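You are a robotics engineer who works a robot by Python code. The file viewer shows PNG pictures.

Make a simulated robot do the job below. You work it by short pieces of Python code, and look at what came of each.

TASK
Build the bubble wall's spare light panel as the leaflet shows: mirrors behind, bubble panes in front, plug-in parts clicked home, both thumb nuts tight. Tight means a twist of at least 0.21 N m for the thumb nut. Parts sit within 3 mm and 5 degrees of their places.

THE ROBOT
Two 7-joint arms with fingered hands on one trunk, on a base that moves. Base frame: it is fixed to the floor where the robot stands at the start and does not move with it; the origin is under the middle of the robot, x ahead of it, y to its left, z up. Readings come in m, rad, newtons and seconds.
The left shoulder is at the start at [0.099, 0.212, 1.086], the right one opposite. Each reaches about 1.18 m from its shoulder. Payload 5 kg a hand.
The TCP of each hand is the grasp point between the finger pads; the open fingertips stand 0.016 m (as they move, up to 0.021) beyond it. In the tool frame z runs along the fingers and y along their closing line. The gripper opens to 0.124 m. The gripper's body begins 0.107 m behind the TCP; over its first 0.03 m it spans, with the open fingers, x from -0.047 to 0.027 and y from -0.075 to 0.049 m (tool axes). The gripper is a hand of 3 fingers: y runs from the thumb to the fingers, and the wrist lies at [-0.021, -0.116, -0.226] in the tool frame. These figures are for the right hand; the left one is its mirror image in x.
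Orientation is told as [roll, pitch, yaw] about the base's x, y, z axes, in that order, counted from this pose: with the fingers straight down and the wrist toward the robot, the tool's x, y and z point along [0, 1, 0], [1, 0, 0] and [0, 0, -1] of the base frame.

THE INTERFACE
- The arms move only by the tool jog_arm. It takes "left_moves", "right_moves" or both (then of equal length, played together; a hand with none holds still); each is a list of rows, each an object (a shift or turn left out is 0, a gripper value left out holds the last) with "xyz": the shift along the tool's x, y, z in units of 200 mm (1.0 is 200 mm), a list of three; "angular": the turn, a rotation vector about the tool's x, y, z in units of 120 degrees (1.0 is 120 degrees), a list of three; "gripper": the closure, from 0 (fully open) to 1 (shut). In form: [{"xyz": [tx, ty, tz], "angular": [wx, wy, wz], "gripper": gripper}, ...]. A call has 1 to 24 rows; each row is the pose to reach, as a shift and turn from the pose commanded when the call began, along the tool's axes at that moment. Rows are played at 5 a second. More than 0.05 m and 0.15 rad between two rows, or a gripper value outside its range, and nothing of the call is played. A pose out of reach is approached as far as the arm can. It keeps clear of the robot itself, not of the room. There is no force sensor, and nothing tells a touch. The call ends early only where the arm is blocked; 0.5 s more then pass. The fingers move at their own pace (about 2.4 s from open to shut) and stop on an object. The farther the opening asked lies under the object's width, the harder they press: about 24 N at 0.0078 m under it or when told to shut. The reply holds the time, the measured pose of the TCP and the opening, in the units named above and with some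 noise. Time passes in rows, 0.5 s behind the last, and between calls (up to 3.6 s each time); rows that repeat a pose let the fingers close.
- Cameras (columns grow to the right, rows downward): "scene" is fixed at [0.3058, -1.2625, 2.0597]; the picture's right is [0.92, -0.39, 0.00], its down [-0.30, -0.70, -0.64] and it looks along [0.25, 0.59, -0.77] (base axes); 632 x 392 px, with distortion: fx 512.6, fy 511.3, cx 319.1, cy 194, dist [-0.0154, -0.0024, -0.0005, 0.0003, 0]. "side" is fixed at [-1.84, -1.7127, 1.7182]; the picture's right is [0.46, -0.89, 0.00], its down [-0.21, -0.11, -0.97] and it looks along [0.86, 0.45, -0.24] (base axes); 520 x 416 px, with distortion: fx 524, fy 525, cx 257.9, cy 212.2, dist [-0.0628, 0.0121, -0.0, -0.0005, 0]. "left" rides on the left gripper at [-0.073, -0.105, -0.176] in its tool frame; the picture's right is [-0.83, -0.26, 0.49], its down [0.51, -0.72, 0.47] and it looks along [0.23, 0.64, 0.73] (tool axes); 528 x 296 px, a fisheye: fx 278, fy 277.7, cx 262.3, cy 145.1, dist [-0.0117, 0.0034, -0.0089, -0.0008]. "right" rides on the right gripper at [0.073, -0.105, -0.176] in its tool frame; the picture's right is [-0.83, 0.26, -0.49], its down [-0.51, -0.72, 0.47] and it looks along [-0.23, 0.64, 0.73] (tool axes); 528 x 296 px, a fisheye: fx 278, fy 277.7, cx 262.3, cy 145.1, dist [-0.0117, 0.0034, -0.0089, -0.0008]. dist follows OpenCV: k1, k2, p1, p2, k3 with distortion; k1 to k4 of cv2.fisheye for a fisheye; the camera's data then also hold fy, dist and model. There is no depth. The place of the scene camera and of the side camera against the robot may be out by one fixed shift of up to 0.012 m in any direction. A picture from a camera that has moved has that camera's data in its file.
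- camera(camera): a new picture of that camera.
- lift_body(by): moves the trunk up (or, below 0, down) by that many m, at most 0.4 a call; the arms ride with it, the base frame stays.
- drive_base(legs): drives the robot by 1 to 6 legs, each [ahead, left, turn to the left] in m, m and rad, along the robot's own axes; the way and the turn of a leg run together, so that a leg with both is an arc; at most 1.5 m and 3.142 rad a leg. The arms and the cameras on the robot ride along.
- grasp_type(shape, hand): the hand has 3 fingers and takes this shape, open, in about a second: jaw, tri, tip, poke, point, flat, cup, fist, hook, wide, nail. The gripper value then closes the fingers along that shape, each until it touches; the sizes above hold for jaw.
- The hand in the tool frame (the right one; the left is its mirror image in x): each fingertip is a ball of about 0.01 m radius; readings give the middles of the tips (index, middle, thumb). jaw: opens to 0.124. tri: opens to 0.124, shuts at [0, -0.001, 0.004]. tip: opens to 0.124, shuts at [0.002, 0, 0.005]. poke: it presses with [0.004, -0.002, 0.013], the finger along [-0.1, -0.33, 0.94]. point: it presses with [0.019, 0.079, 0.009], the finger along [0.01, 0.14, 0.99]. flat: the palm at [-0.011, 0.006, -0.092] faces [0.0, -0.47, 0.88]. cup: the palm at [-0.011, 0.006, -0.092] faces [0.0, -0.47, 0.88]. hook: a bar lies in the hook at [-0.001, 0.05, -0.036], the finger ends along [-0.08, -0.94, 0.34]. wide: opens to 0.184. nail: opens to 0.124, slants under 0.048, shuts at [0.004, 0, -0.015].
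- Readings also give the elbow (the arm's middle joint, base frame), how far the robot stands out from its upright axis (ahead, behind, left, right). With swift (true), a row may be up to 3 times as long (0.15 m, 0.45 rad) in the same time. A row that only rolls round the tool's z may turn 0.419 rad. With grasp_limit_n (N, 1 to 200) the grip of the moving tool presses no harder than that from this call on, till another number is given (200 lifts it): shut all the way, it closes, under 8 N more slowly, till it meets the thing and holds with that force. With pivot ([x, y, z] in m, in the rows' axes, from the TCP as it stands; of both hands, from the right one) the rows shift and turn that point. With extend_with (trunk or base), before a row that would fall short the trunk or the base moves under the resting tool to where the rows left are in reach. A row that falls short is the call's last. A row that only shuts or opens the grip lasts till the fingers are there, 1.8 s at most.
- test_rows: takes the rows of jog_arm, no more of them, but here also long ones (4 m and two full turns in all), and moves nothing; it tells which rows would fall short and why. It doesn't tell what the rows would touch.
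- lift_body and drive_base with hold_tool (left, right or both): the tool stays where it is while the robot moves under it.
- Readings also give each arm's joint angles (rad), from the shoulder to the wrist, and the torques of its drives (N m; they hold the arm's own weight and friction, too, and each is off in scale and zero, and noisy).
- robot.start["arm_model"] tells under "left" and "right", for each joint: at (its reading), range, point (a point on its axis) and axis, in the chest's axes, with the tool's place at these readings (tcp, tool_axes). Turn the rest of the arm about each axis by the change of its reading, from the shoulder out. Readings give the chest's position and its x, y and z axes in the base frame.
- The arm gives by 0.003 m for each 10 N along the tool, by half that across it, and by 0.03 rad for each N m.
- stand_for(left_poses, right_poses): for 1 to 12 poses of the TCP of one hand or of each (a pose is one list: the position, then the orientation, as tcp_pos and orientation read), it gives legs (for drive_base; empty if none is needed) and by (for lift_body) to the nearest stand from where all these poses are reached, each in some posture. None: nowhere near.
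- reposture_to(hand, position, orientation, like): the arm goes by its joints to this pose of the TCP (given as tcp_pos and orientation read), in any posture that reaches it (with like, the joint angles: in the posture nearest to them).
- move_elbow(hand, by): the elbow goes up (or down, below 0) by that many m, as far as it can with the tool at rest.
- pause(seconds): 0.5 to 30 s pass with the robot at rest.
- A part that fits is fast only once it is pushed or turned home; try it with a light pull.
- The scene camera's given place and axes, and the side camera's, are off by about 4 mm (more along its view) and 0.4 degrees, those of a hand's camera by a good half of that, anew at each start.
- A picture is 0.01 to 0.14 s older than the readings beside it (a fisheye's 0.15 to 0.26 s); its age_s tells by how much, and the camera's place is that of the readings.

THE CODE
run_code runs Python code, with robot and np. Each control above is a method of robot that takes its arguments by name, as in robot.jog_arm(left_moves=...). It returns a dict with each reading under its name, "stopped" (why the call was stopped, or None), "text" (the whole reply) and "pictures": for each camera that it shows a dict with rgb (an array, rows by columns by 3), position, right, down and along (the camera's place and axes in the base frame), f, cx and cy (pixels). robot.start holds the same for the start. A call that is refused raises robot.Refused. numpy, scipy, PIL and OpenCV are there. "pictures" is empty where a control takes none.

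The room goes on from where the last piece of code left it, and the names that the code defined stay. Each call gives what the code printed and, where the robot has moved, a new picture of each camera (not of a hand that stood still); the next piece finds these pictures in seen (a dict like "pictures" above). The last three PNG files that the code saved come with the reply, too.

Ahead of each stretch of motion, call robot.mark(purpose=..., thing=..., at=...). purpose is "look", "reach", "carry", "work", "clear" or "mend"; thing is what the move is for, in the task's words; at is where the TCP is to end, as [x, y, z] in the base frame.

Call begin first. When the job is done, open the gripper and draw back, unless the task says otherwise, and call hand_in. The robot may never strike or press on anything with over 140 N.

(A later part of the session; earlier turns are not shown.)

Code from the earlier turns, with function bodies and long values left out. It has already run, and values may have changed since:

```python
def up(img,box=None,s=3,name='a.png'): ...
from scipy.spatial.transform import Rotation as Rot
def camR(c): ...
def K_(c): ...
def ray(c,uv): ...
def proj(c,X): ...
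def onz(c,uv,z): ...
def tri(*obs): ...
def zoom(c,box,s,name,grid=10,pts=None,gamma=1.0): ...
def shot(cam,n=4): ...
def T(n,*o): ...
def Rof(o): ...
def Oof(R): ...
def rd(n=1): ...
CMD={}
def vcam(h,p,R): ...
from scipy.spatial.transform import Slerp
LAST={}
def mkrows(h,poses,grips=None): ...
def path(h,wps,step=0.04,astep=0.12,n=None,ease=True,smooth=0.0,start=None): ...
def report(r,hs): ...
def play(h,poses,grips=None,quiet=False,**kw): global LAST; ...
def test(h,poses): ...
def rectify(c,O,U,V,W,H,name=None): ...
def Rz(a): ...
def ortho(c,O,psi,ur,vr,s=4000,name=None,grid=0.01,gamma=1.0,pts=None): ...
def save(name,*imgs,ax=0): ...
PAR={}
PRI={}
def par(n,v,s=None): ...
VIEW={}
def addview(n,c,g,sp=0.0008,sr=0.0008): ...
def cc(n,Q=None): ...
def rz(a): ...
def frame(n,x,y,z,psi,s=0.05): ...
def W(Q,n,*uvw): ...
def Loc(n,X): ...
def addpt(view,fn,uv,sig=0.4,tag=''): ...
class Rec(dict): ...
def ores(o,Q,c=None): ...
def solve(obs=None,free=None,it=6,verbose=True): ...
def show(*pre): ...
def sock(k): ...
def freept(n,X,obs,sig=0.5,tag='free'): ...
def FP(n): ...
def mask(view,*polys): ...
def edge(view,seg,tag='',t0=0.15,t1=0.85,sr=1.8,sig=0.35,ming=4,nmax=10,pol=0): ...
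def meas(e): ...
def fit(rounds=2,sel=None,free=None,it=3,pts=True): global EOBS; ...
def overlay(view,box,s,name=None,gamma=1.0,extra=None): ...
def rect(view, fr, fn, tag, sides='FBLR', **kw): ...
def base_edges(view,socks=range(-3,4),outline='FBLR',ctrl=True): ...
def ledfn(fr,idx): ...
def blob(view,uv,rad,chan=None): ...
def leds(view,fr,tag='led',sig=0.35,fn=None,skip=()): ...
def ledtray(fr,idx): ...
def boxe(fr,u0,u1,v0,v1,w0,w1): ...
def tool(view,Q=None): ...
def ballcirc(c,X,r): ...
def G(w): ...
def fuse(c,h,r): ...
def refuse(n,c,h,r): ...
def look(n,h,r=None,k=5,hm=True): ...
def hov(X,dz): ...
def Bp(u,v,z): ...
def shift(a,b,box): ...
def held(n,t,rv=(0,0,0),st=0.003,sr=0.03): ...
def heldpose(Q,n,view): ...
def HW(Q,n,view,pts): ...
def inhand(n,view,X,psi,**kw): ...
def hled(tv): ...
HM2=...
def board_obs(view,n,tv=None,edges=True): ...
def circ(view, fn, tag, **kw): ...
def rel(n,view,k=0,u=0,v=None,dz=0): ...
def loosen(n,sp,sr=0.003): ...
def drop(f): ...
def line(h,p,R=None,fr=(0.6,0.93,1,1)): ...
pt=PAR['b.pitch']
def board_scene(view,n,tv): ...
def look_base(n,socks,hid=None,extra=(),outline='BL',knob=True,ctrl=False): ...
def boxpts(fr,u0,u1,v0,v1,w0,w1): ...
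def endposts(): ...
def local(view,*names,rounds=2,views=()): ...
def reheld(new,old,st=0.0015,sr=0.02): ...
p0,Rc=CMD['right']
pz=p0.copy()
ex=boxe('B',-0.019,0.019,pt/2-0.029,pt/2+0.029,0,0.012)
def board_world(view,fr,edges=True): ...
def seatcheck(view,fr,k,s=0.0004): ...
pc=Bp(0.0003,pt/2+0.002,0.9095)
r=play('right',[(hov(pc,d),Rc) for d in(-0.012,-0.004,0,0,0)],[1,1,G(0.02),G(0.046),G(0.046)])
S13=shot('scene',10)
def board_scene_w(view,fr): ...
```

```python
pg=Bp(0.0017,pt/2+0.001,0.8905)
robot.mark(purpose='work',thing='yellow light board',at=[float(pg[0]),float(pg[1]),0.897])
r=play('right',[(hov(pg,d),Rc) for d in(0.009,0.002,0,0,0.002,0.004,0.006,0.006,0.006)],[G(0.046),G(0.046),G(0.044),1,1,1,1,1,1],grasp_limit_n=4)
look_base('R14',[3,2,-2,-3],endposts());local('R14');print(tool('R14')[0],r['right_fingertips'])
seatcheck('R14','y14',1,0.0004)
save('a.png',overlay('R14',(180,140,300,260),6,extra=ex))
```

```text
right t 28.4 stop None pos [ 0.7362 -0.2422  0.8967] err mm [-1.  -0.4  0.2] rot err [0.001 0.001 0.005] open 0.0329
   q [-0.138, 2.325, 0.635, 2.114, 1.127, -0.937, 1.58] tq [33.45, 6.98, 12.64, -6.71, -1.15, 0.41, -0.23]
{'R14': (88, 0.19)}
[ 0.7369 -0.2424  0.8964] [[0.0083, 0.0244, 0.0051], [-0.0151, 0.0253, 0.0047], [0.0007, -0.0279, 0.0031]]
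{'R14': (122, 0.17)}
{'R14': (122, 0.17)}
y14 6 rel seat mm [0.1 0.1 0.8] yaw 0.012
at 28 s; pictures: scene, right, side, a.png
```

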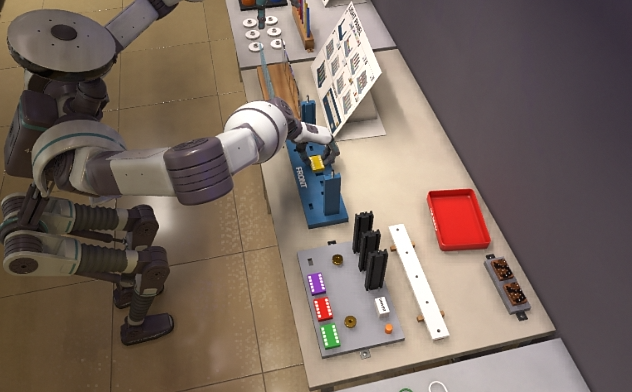

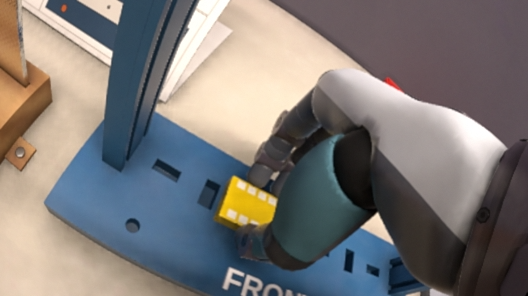

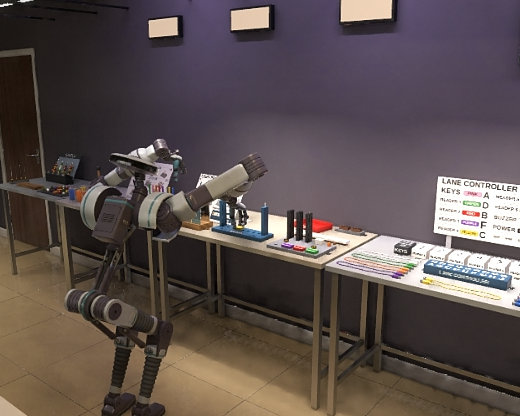

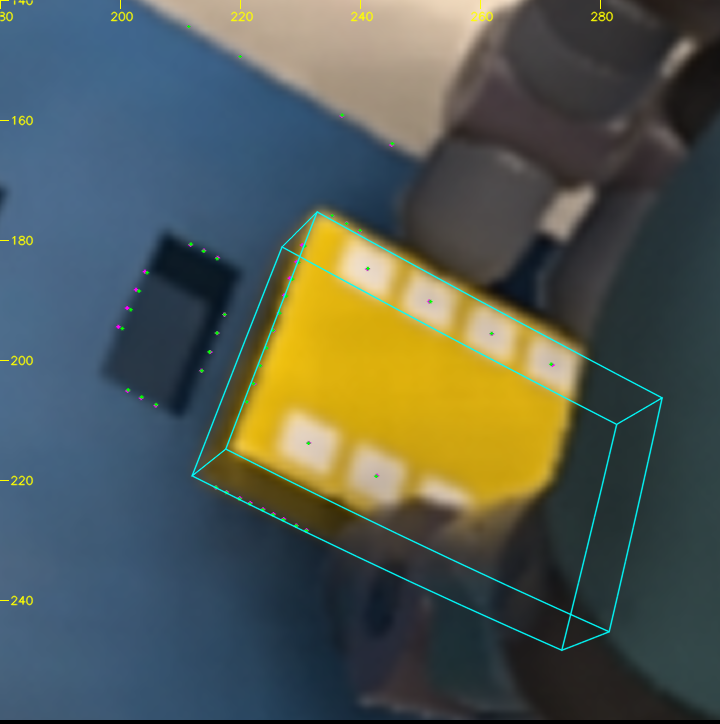

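```python
drop(lambda o:o['view'] in('R7','R8','R9','R10','R11','R12','R14'))
fit(1);show('scene','right','B.','tb','G.','Rd','Pp','hY.')
def flow(h,wps,step=0.04,astep=0.12,smooth=0.9,head=(0.5,),tail=(0.55,0.22,0.05,0.0),start=None):
    Wp=[tuple(start or CMD[h])]+[(np.array(w[0],float),w[1]) for w in wps]
    ks=[w[2] if len(w)>2 else 1 for w in wps]
    d=[max(np.linalg.norm(b[0]-a[0])/step/k,Rot.from_matrix(a[1].T@b[1]).magnitude()/astep,1e-6) for a,b,k in zip(Wp,Wp[1:],ks)]
    s=np.r_[0,np.cumsum(d)];tot=s[-1]
    m=max(0,int(np.ceil(tot-sum(head)-sum(tail))));v=np.r_[head,np.ones(m),tail]
    t=np.minimum(np.cumsum(v)/v.sum()*tot,tot)
    sl=Slerp(s,Rot.from_matrix([w[1] for w in Wp]));Pp_=np.array([w[0] for w in Wp])
    f=lambda tt:np.array([np.interp(tt,s,Pp_[:,k]) for k in range(3)])
    out=[]
    for tt in t:
        w=min(smooth,tt,tot-tt);E=np.linspace(-w,w,9)
        out.append((np.mean([f(tt+e) for e in E],0),sl(np.clip(tt+E,0,tot)).mean().as_matrix()))
    return out
def go(h,poses,grips=None,**kw):
    if grips is None or np.isscalar(grips): grips=[grips]*len(poses)
    n=int(np.ceil(len(poses)/24));k=int(np.ceil(len(poses)/n))
    for i in range(0,len(poses),k):
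        r=play(h,poses[i:i+k],grips[i:i+k],quiet=i+k<len(poses),**kw)
        if r['stopped']: break
    return r
PSI=PAR['B.psi'];eu=rz(PSI)[:,0];ev=rz(PSI)[:,1];pt=PAR['b.pitch']
RB=Rof([0,-0.03,PSI-0.008])
def traygrasp(n,dv=0.0,z=0.887): return np.array([PAR[n+'.x'],PAR[n+'.y'],z])+0.0015*eu+dv*ev
tp=traygrasp('G');print(Loc('B',tp))
p0=CMD['right'][0]
ps=[(p0,Rc)]+flow('right',[(hov(p0,0.025),Rc,0.6),(Bp(-0.115,-0.06,0.95),RB),(Bp(-0.118,-0.23,0.95),RB),(hov(tp,0.055)+0.04*ev,RB),(hov(tp,0.028),RB),(tp,RB,0.4)],step=0.046,tail=(0.5,0.15))
print(len(ps));print(np.array([Loc('B',p) for p,_ in ps]));test('right',ps[:24]);
```

```text
{'S2': (170, 0.12), 'R0': (216, 0.13), 'L0': (91, 0.25), 'R1': (205, 0.14), 'D0': (4, 0.17), 'L1': (4, 0.06), 'R2': (160, 0.11), 'R3': (109, 0.14), 'R4': (165, 0.14), 'R5': (139, 0.16), 'R6': (127, 0.16), 'R13': (120, 0.12), 'S6': (6, 0.23), 'S13': (3, 0.24)}
scene.p0=0.5(4.2)  scene.r0=-1.9(2.6)  scene.p1=4.5(4.0)  scene.r1=3.2(2.8)  scene.p2=-1.9(3.1)  scene.r2=2.0(2.7)
right.p0=0.9(1.2)  right.r0=4.5(1.8)  right.p1=-0.5(1.2)  right.r1=-1.3(1.4)  right.p2=1.0(1.2)  right.r2=2.8(1.1)
B.x=728.6(1.1)  B.y=-280.8(1.1)  B.z=873.5(1.4)  B.psi=-178.0(1.4)
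tb.z=881.7(1.4)  tb.psi=-180.0(0.0)
G.x=540.7(1.3)  G.y=-785.0(1.2)  G.z=881.4(0.0)  G.psi=-179.3(7.1)
Rd.x=553.9(1.3)  Rd.y=-711.1(1.2)  Rd.z=881.4(0.0)  Rd.psi=-178.0(4.0)
Pp.x=567.2(1.2)  Pp.y=-637.1(1.2)  Pp.z=881.4(0.0)  Pp.psi=-176.2(7.5)
hY.t0=-0.7(1.1)  hY.w0=-11.3(10.4)  hY.t1=-1.7(1.2)  hY.w1=1.3(9.9)  hY.t2=1.7(1.4)  hY.w2=10.5(4.5)
[-0.0942 -0.5295  0.0135]
20
[[ 0.0016  0.0399  0.023 ]
 [ 0.0014  0.0397  0.036 ]
 [-0.0182  0.023   0.0512]
 [-0.0486 -0.0031  0.0603]
 [-0.0811 -0.031   0.0682]
 [-0.1058 -0.0627  0.0742]
 [-0.1157 -0.1017  0.0765]
 [-0.1165 -0.1452  0.0765]
 [-0.1173 -0.1887  0.0765]
 [-0.1166 -0.2322  0.0761]
 [-0.1138 -0.2756  0.0751]
 [-0.1098 -0.3189  0.0738]
 [-0.1059 -0.3623  0.0724]
 [-0.1019 -0.4056  0.0711]
 [-0.0979 -0.449   0.0697]
 [-0.0951 -0.4901  0.0615]
 [-0.0942 -0.5191  0.0442]
 [-0.0942 -0.5295  0.0248]
 [-0.0942 -0.5295  0.0161]
 [-0.0942 -0.5295  0.0135]]
every row is in reach
right fingertips at the last pose, as now bent (base frame): [[0.567, -0.782, 0.883], [0.564, -0.806, 0.883], [0.515, -0.78, 0.883]]
at 28 s; pictures: scene, side
```

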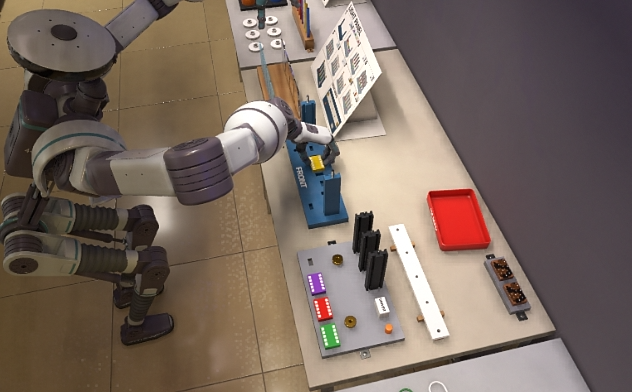

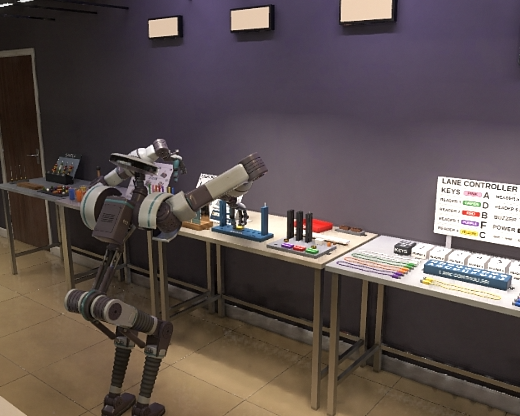

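```python
tp=traygrasp('G',-0.002)
ps=[(p0,Rc)]+flow('right',[(hov(p0,0.025),Rc,0.6),(Bp(-0.115,-0.06,0.95),RB),(Bp(-0.118,-0.23,0.95),RB),(hov(tp,0.058)+0.035*ev,RB),(hov(tp,0.035),RB),(tp,RB,0.35)],step=0.046,tail=(0.5,0.15,0))
robot.mark(purpose='reach',thing='green light board',at=list(map(float,tp)))
r=go('right',ps+[ps[-1]],[G(0.045)]*len(ps)+[1],grasp_limit_n=200)
def grasp_fit(view,hn,tn,others):
    look(view,'right',hm=False);mask(view,HM2)
    print([leds(view,n,fn=ledtray) for n in others])
    rect(view,'T',lambda Q:(-Q['t.u'],Q['t.u'],-Q['t.v'],Q['t.v'],0),'tray','F',sr=1.5,t0=0.03,t1=0.97,sig=0.6)
    local(view,rounds=1)
    inhand(hn,view,np.array([PAR[tn+'.x'],PAR[tn+'.y'],PAR['tb.z']]),PSI,st=0.002,sr=0.015);PRI[hn+'.t2']=(PAR[hn+'.t2'],0.0005);PRI[hn+'.w2']=(0,0.03)
    print(board_obs(view,hn));local(view,hn);board_obs(view,hn,edges=False);local(view,hn,rounds=1);show(hn,view)
grasp_fit('R15','hG','G',['Rd','Pp'])
overlay('R15',(60,80,400,296),4,'a.png');
```

```text
right t 35.0 stop None pos [ 0.543  -0.7875  0.8888] err mm [ 1.2 -0.3  1.8] rot err [ 0.001  0.001 -0.   ] open 0.0321
   q [0.326, 1.084, 0.901, 1.71, 1.175, -1.461, -0.084] tq [10.93, 27.46, 11.93, 10.01, 0.41, 1.32, -0.25]
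[10, 10]
{'R15': (50, 0.07)}
6
{'R15': (93, 0.11)}
{'R15': (93, 0.11)}
hG.t0=2.4(0.1)  hG.w0=5.7(9.1)  hG.t1=-3.9(0.2)  hG.w1=4.5(9.6)  hG.t2=7.4(0.4)  hG.w2=-3.0(5.5)
R15.p0=0.1(0.2)  R15.r0=-0.1(0.8)  R15.p1=-0.2(0.2)  R15.r1=-0.2(0.8)  R15.p2=0.5(0.3)  R15.r2=-0.1(0.7)
at 35 s; pictures: scene, right, side, a.png
```

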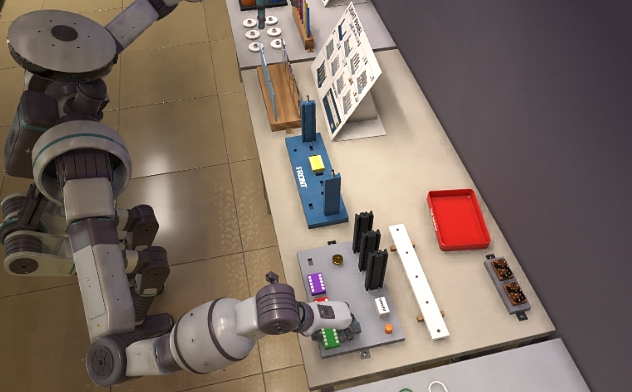

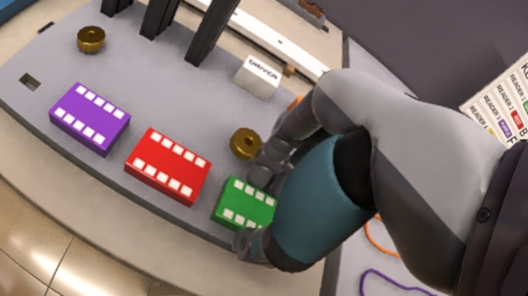

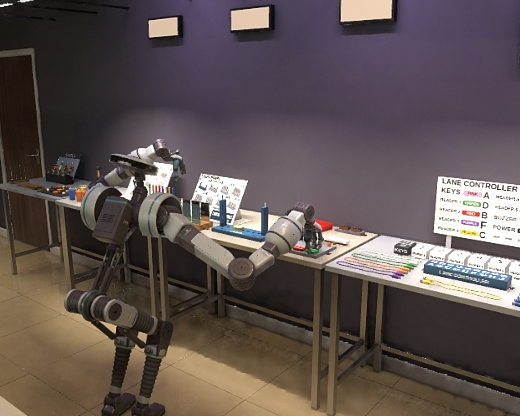

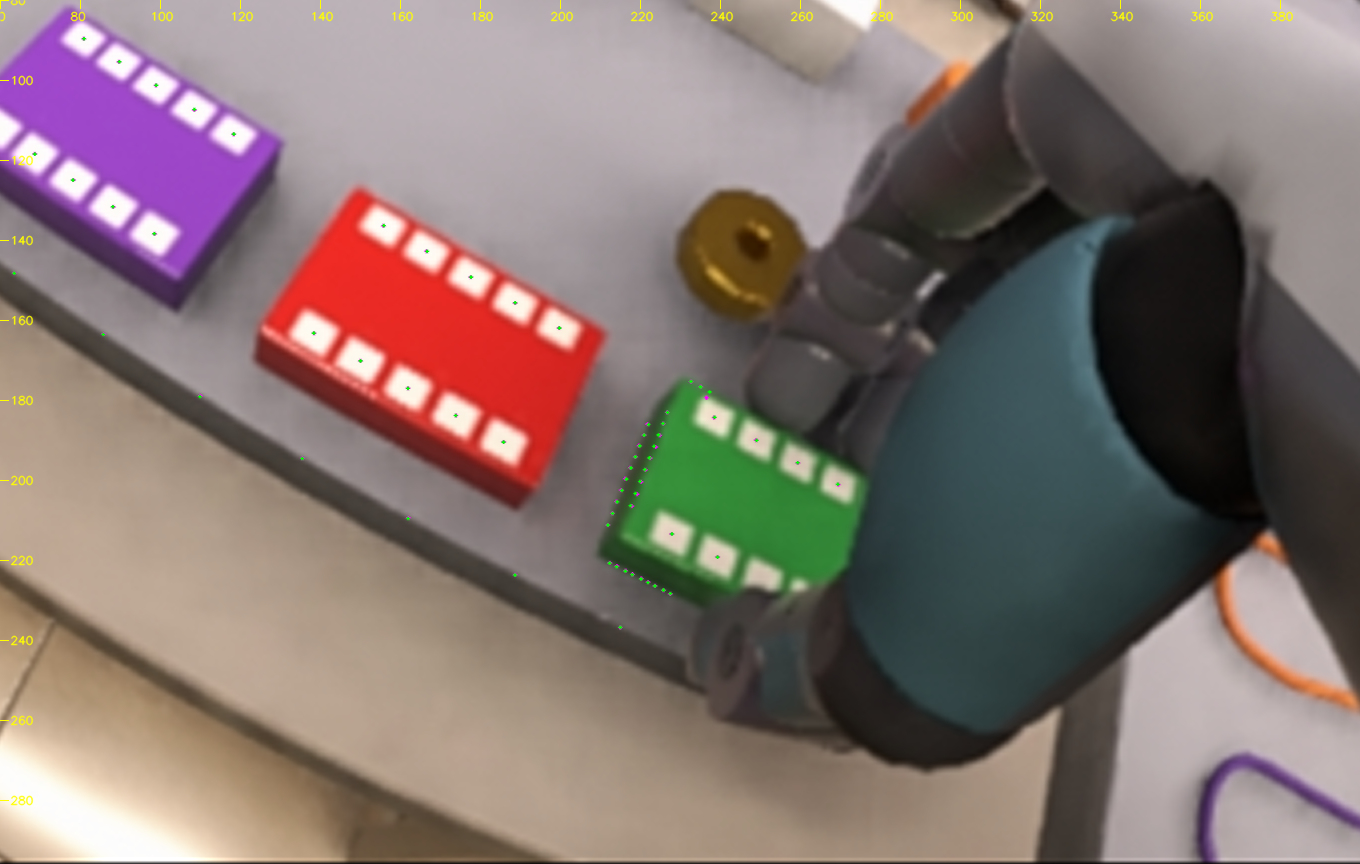

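```python
tg=Bp(0.002,-pt/2-0.0024,0.893)
robot.mark(purpose='carry',thing='green light board',at=list(map(float,tg)))
p0,Rc=CMD['right']
r=play('right',[(hov(p0,d),Rc) for d in(0.004,0.010,0.018,0.024)])
print(r['right_fingertips'])
c=shot('right',4);print(shift(VIEW['R15']['rgb'],c['rgb'],(222,182,268,222)))
zoom(c,(160,130,330,290),5,'a.png');
```

```text
right t 36.1 stop None pos [ 0.5405 -0.7878  0.9104] err mm [-1.3 -0.6 -0.6] rot err [ 0.002  0.002 -0.003] open 0.0293
   q [0.335, 1.108, 0.918, 1.71, 1.189, -1.491, -0.072] tq [9.96, 26.74, 13.4, 10.55, 0.34, 1.29, -0.18]
[[0.0086, 0.0217, 0.0059], [-0.0141, 0.0226, 0.0052], [-0.0003, -0.0291, 0.0033]]
[-0.0734 -0.8563]
at 36 s; pictures: scene, right, side, a.png
```

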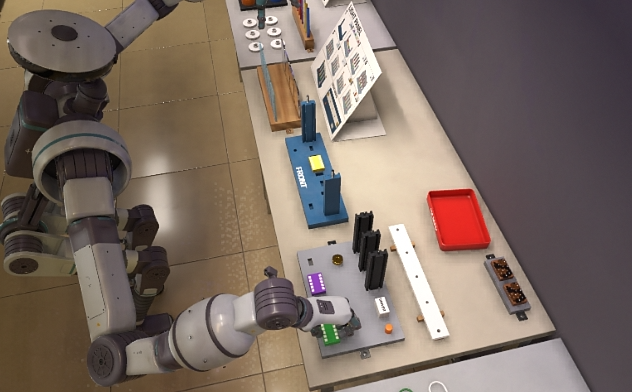

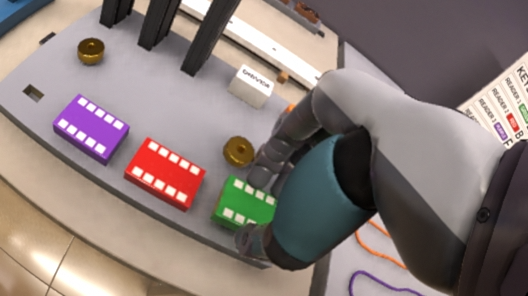

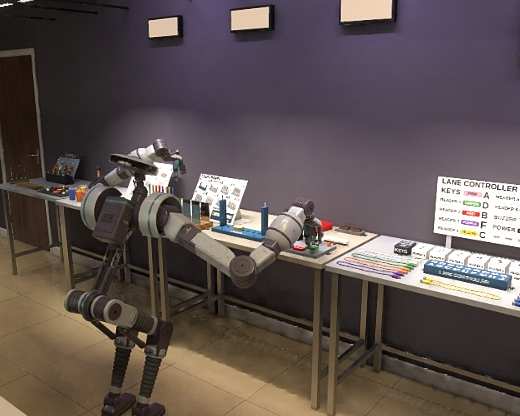

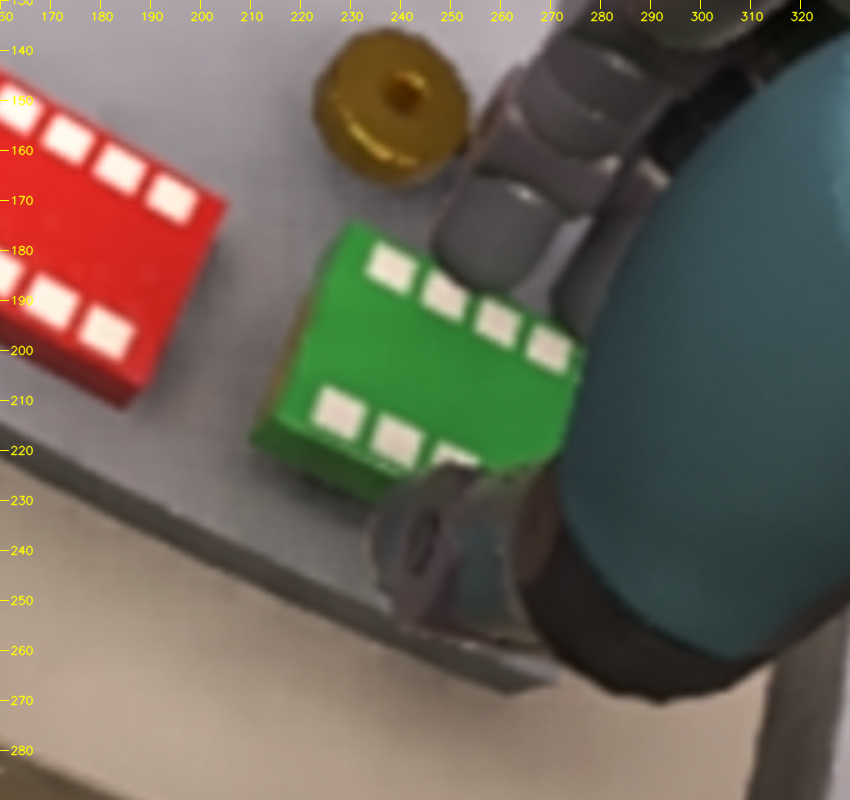

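```python
p0,Rc=CMD['right']
r=play('right',[(hov(p0,d),Rc) for d in(0.008,0.018,0.024)])
print(r['right_fingertips'])
c2=shot('right',4);print(shift(c['rgb'],c2['rgb'],(222,182,268,222)))
look('R16','right',hm=False);mask('R16',HM2);reheld('hG2','hG',0.002,0.05);board_obs('R16','hG2')
fit(2,sel=lambda e:e['view']=='R16',free=lambda k:k.startswith('hG2'));show('hG')
overlay('R16',(160,130,330,290),5,'a.png');
```

```text
right t 37.1 stop None pos [ 0.5424 -0.7872  0.9341] err mm [ 0.6 -0.  -0.9] rot err [ 0.002  0.002 -0.003] open 0.0293
   q [0.347, 1.14, 0.93, 1.705, 1.206, -1.518, -0.059] tq [9.74, 27.88, 12.96, 10.22, 0.17, 1.27, 0.03]
[[0.0086, 0.0217, 0.0059], [-0.0141, 0.0226, 0.0052], [-0.0003, -0.0291, 0.0033]]
[-0.0602 -0.0096]
{'R16': (37, 0.17)}
hG.t0=2.4(0.1)  hG.w0=5.7(9.1)  hG.t1=-3.9(0.2)  hG.w1=4.5(9.6)  hG.t2=7.4(0.4)  hG.w2=-3.0(5.5)  hG2.t0=2.5(0.3)  hG2.w0=-25.2(11.1)  hG2.t1=-2.8(0.5)  hG2.w1=9.1(14.1)  hG2.t2=7.8(0.9)  hG2.w2=-1.8(5.7)
at 37 s; pictures: scene, right, side, a.png
```

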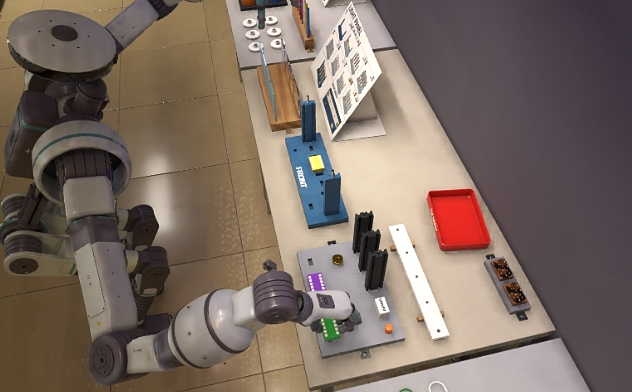

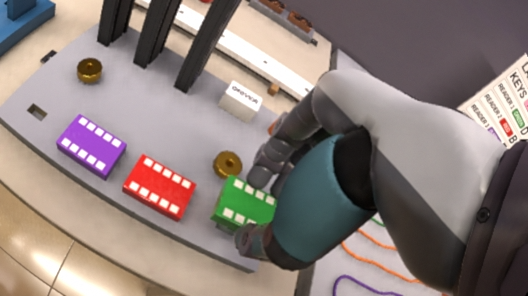

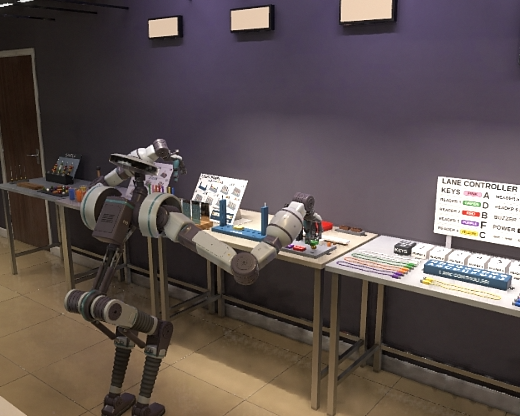

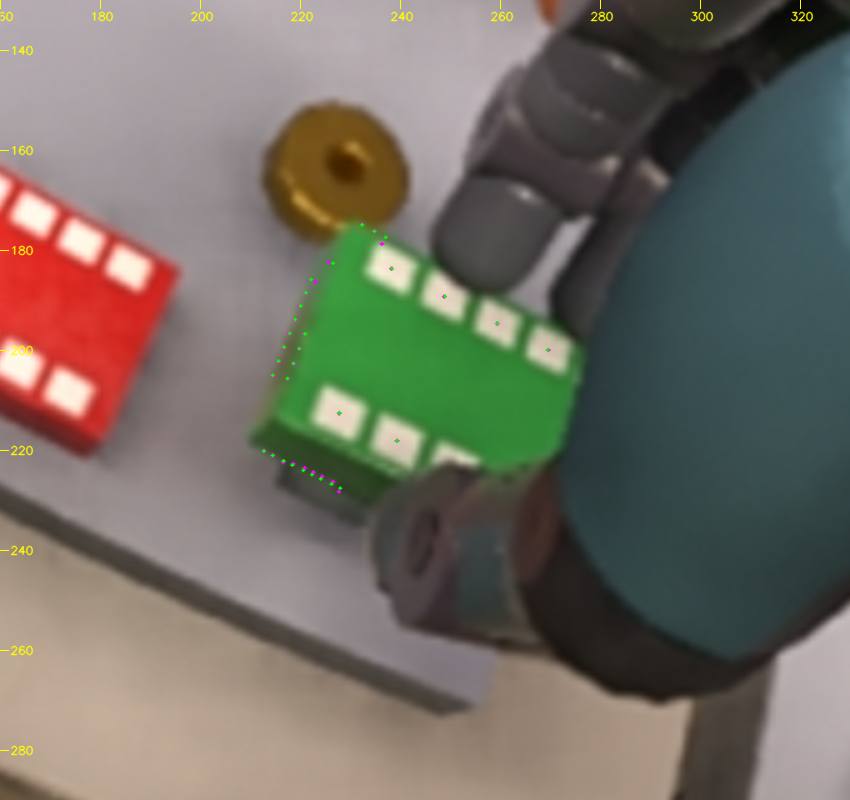

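```python
def tcp_for(hn,X,R):
    t=np.array([PAR[f'{hn}.t{k}'] for k in range(3)]);return np.array(X)-R@t
RB=Rof([0,-0.03,PSI])
tp=tcp_for('hG2',W(PAR,'B',0,-pt/2,0.013+0.018),RB)
ps=flow('right',[(Bp(-0.108,-0.42,0.95),RB),(Bp(-0.12,-0.25,0.95),RB),(Bp(-0.118,-0.10,0.95),RB),(Bp(-0.05,-0.048,0.94),RB),(hov(tp,0.008),RB,0.7),(tp,RB,0.5)],step=0.04)
print(len(ps))
r=go('right',ps)
def hover_fit(view,hn,old,socks,k,extra_hid=(),scene=True,**kw):
    look_base(view,socks,endposts()+list(extra_hid),**kw);reheld(hn,old,0.0007,0.015)
    print(board_obs(view,hn));local(view,hn);board_obs(view,hn,edges=False);local(view,hn,rounds=1);show(hn,view)
    q=rel(hn,view,k,dz=-0.013);print('tool-cmd',tool(view)[0]-CMD['right'][0]);return q
def seated(k): return boxpts('B',-0.021,0.021,k*pt/2-0.031,k*pt/2+0.031,0,0.015)
q,o=hover_fit('R17','hG3','hG2',[3,2,0,-3],-1,[seated(1)])
overlay('R17',(0,80,420,296),3.3,'a.png');
```

```text
20
right t 41.3 stop None pos [ 0.7231 -0.322   0.9108] err mm [-0.6  0.  -1.6] rot err [-0.001  0.001 -0.002] open 0.0292
   q [-0.042, 2.135, 0.578, 2.117, 1.157, -0.941, 1.361] tq [28.2, 11.45, 12.6, -5.32, -1.43, 0.66, -0.22]
6
{'R17': (109, 0.19)}
{'R17': (109, 0.19)}
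hG3.t0=2.4(0.2)  hG3.w0=-29.8(9.3)  hG3.t1=-2.8(0.3)  hG3.w1=13.3(9.7)  hG3.t2=7.9(0.5)  hG3.w2=0.2(5.3)
R17.p0=0.2(0.2)  R17.r0=-0.0(0.7)  R17.p1=-0.3(0.2)  R17.r1=-0.2(0.8)  R17.p2=0.9(0.3)  R17.r2=0.0(0.7)
part rel. target mm [-0.1 -0.9 17.4] tilt/yaw [-0.032  0.014  0.007]
tool-cmd [ 0.     -0.0005 -0.0006]
at 41 s; pictures: scene, right, side, a.png
```

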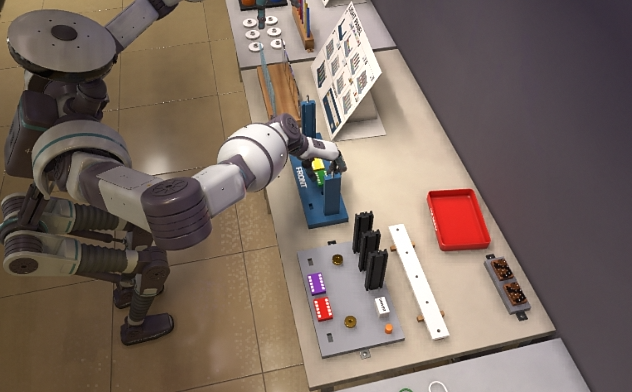

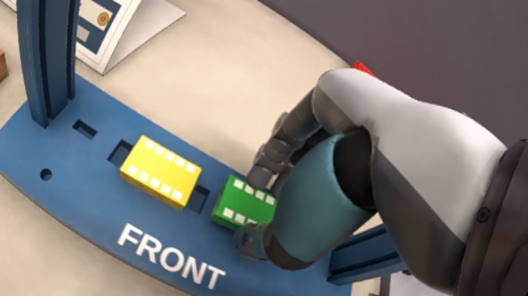

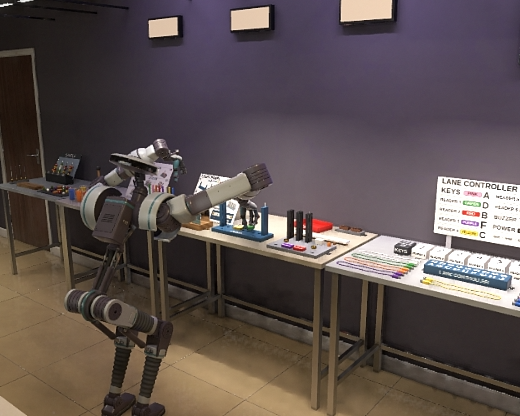

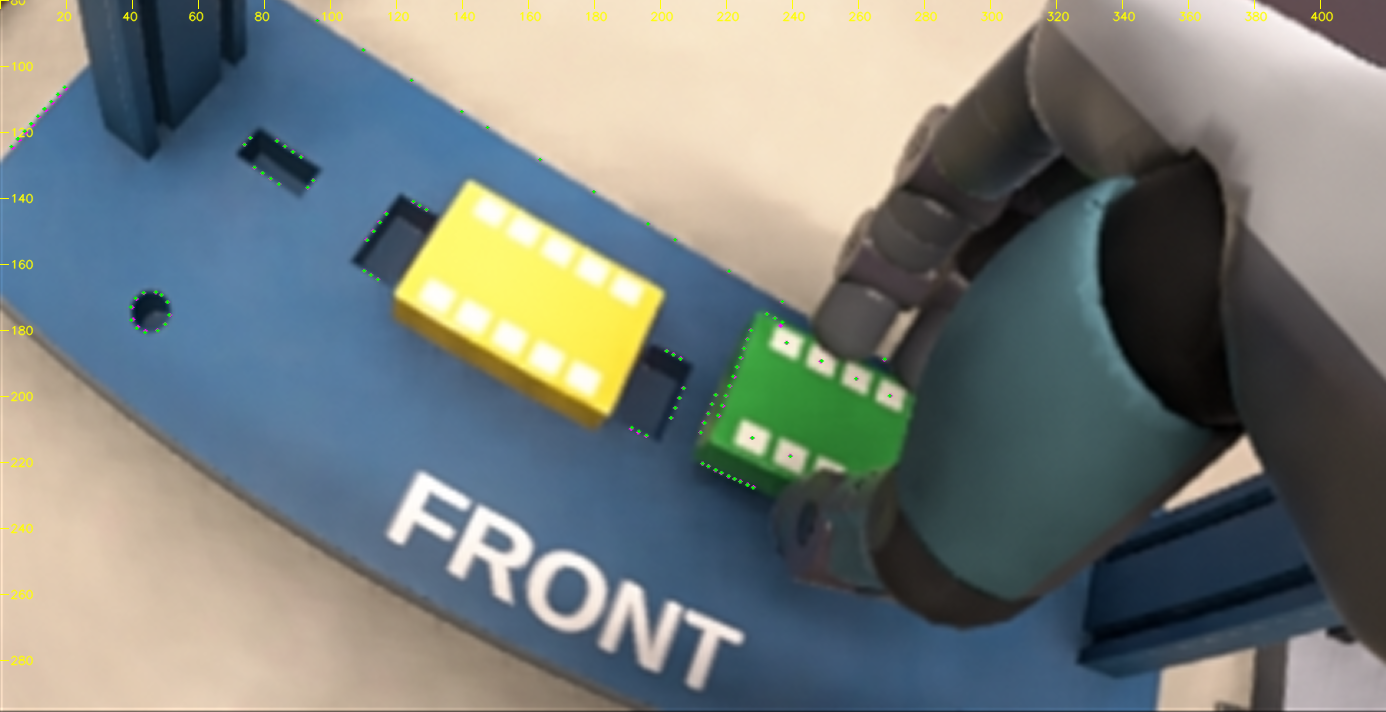

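```python
def insert(h,du,dv,dz_in,press,rot=(0,0,0),thing='',tol=0.0035,limit=None):
    p0,Rc=CMD[h];pc=p0+du*eu+dv*ev;Rn=Rot.from_rotvec(rz(PSI)@np.array(rot,float)).as_matrix()@Rc
    r=play(h,[(hov(pc,-dz_in*f),Rn) for f in(0.15,0.45,0.75,0.95,1)])
    err=r[h+'_tcp_pos'][2]-CMD[h][0][2]
    if err>tol: print('NOT IN',err);return False
    p1=CMD[h][0].copy()
    robot.mark(purpose='work',thing=thing,at=list(map(float,hov(p1,-0.003))))
    n=int(np.ceil(press/0.005))
    r=play(h,[(hov(p1,-press*f),Rn) for f in list(np.arange(1,n+1)/n)+[1,1]])
    return True
ok=insert('right',-0.0002,0.0007,0.0135,0.018,(0.012,0,-0.005),'green light board')
look_base('R18',[3,2,0,-3],endposts()+[seated(1)]);local('R18');print(tool('R18')[0],LAST['right_fingertips'])
seatcheck('R18','g18',-1,0.0004)
ex=boxe('B',-0.019,0.019,-pt/2-0.029,-pt/2+0.029,0,0.012)
save('a.png',overlay('R18',(180,140,300,260),6,extra=ex))
```

```text
right t 42.8 stop None pos [ 0.7231 -0.3222  0.9006] err mm [-0.6 -0.9  1.7] rot err [-0.002 -0.001  0.004] open 0.0292
   q [-0.063, 2.131, 0.574, 2.121, 1.126, -0.925, 1.384] tq [29.43, 11.96, 14.52, -5.63, -1.5, 0.45, -0.45]
right t 44.1 stop None pos [ 0.7225 -0.3225  0.8945] err mm [-1.2 -1.2 13.6] rot err [-0.004 -0.01   0.003] open 0.0305
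   q [-0.08, 2.133, 0.572, 2.121, 1.094, -0.918, 1.408] tq [12.21, 10.79, 5.1, 3.03, 1.98, 0.79, -0.42]
{'R18': (69, 0.25)}
[ 0.7237 -0.3215  0.894 ] [[0.0086, 0.0217, 0.0059], [-0.0167, 0.023, 0.0043], [-0.0008, -0.0286, 0.0032]]
{'R18': (103, 0.23)}
{'R18': (103, 0.23)}
g18 6 rel seat mm [ 0.1 -0.2  1. ] yaw 0.009
at 44 s; pictures: scene, right, side, a.png
```

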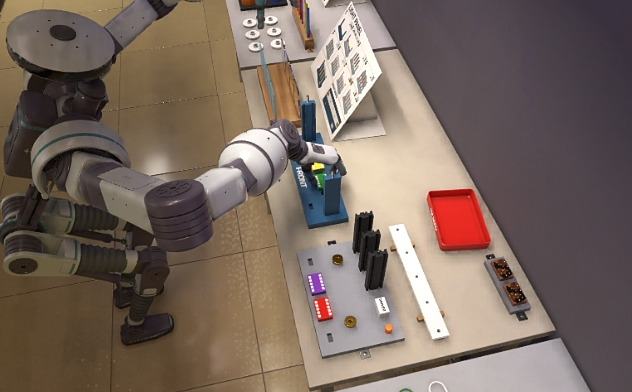

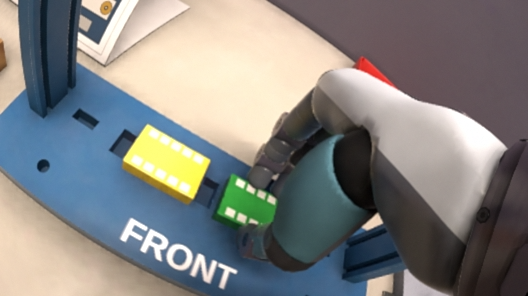

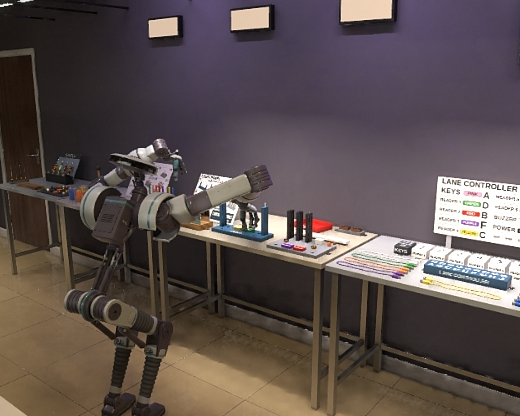

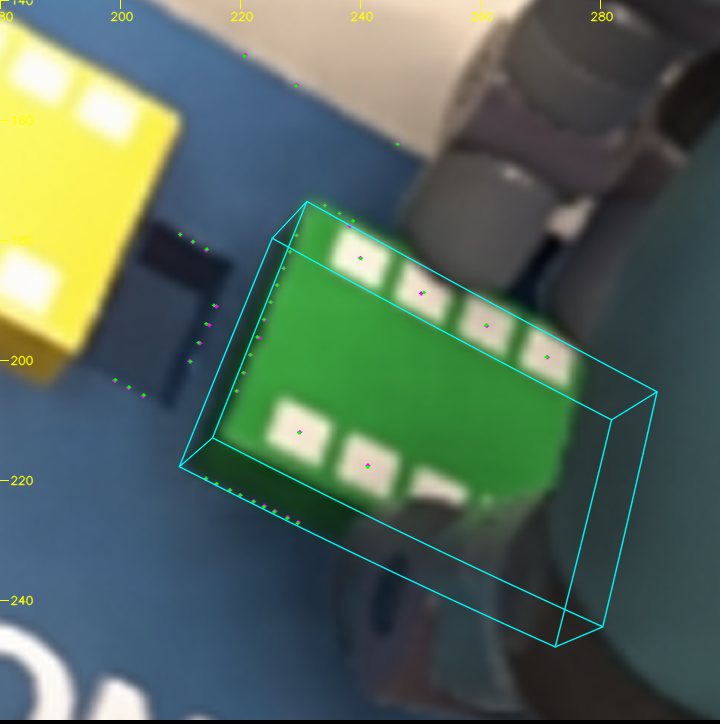

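```python
def pull(h,z,lim=5,dz=0.005):
    p0,Rc=CMD[h];pz=p0.copy();pz[2]=z
    return play(h,[(hov(pz,d),Rc) for d in(-0.004,0.001,dz*0.7,dz,dz,dz)],grasp_limit_n=lim)
r=pull('right',0.894,6)
look_base('R19',[3,2,0,-3],endposts()+[seated(1)]);local('R19');print(tool('R19')[0],LAST['right_fingertips'])
seatcheck('R19','g19',-1,0.0004)
save('a.png',overlay('R19',(180,140,300,260),6,extra=ex))
```

```text
right t 45.8 stop None pos [ 0.7247 -0.3207  0.9026] err mm [1.  0.6 3.6] rot err [-0.004  0.001  0.005] open 0.0223
   q [-0.061, 2.135, 0.574, 2.119, 1.131, -0.925, 1.382] tq [26.76, 12.37, 11.76, -3.79, -0.68, 0.41, -0.09]
{'R19': (70, 0.22)}
[ 0.724  -0.3212  0.901 ] [[0.0075, 0.015, 0.005], [-0.0152, 0.0208, 0.0046], [0.0, -0.0213, 0.0025]]
{'R19': (104, 0.23)}
{'R19': (104, 0.23)}
g19 6 rel seat mm [ 0.2 -0.   0.2] yaw -0.003
at 46 s; pictures: scene, right, side, a.png
```

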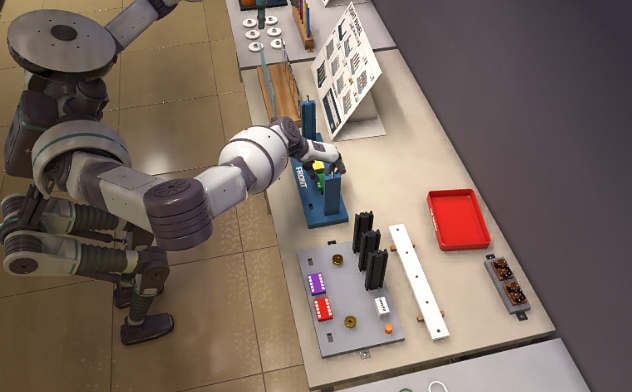

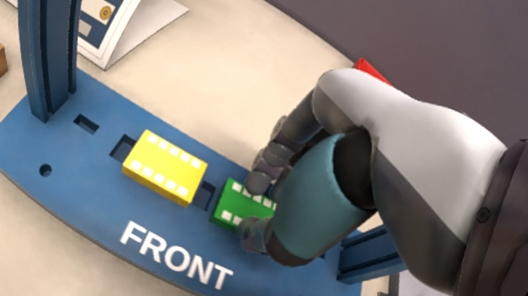

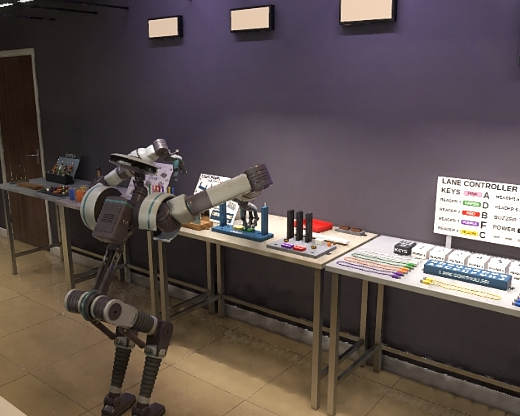

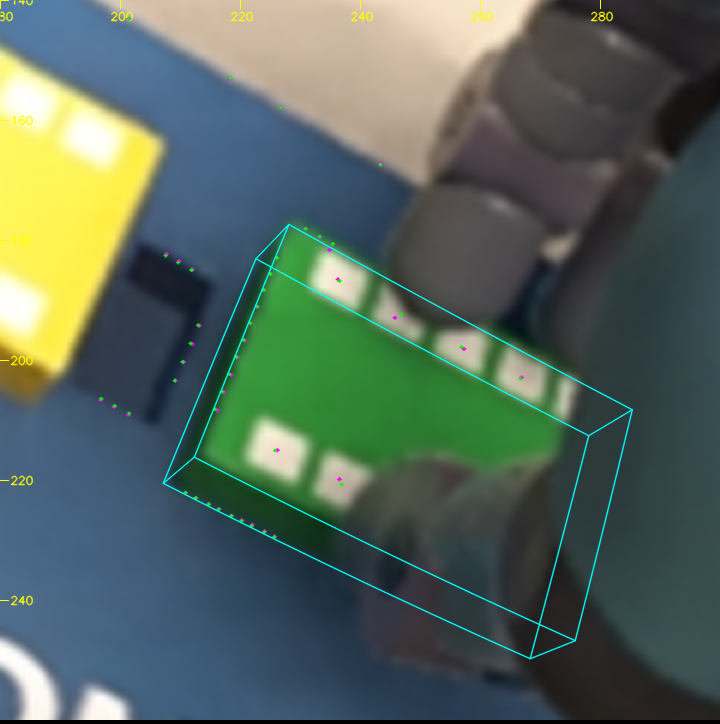

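```python
def postbox(sgn,eu_=0.021,ei=0.149,eo=0.167,eh=0.16): return boxe('B',-eu_,eu_,sgn*ei,sgn*eo,0,eh)
ex=postbox(1)+postbox(-1)
save('a.png',overlay('R13',(85,90,175,190),7,extra=ex,gamma=0.6),overlay('R19',(320,205,420,296),7,extra=ex,gamma=0.6),ax=1)
save('b.png',overlay('L0',(335,245,405,296),10,extra=ex,gamma=0.7),overlay('R0',(90,0,145,90),10,extra=ex,gamma=0.7),ax=1)
save('c.png',overlay('S2',(292,90,350,220),8,extra=ex,gamma=0.7),overlay('R1',(110,0,200,115),8,extra=ex,gamma=0.7),ax=1)
```

```text
at 46 s; pictures: a.png, b.png, c.png
```

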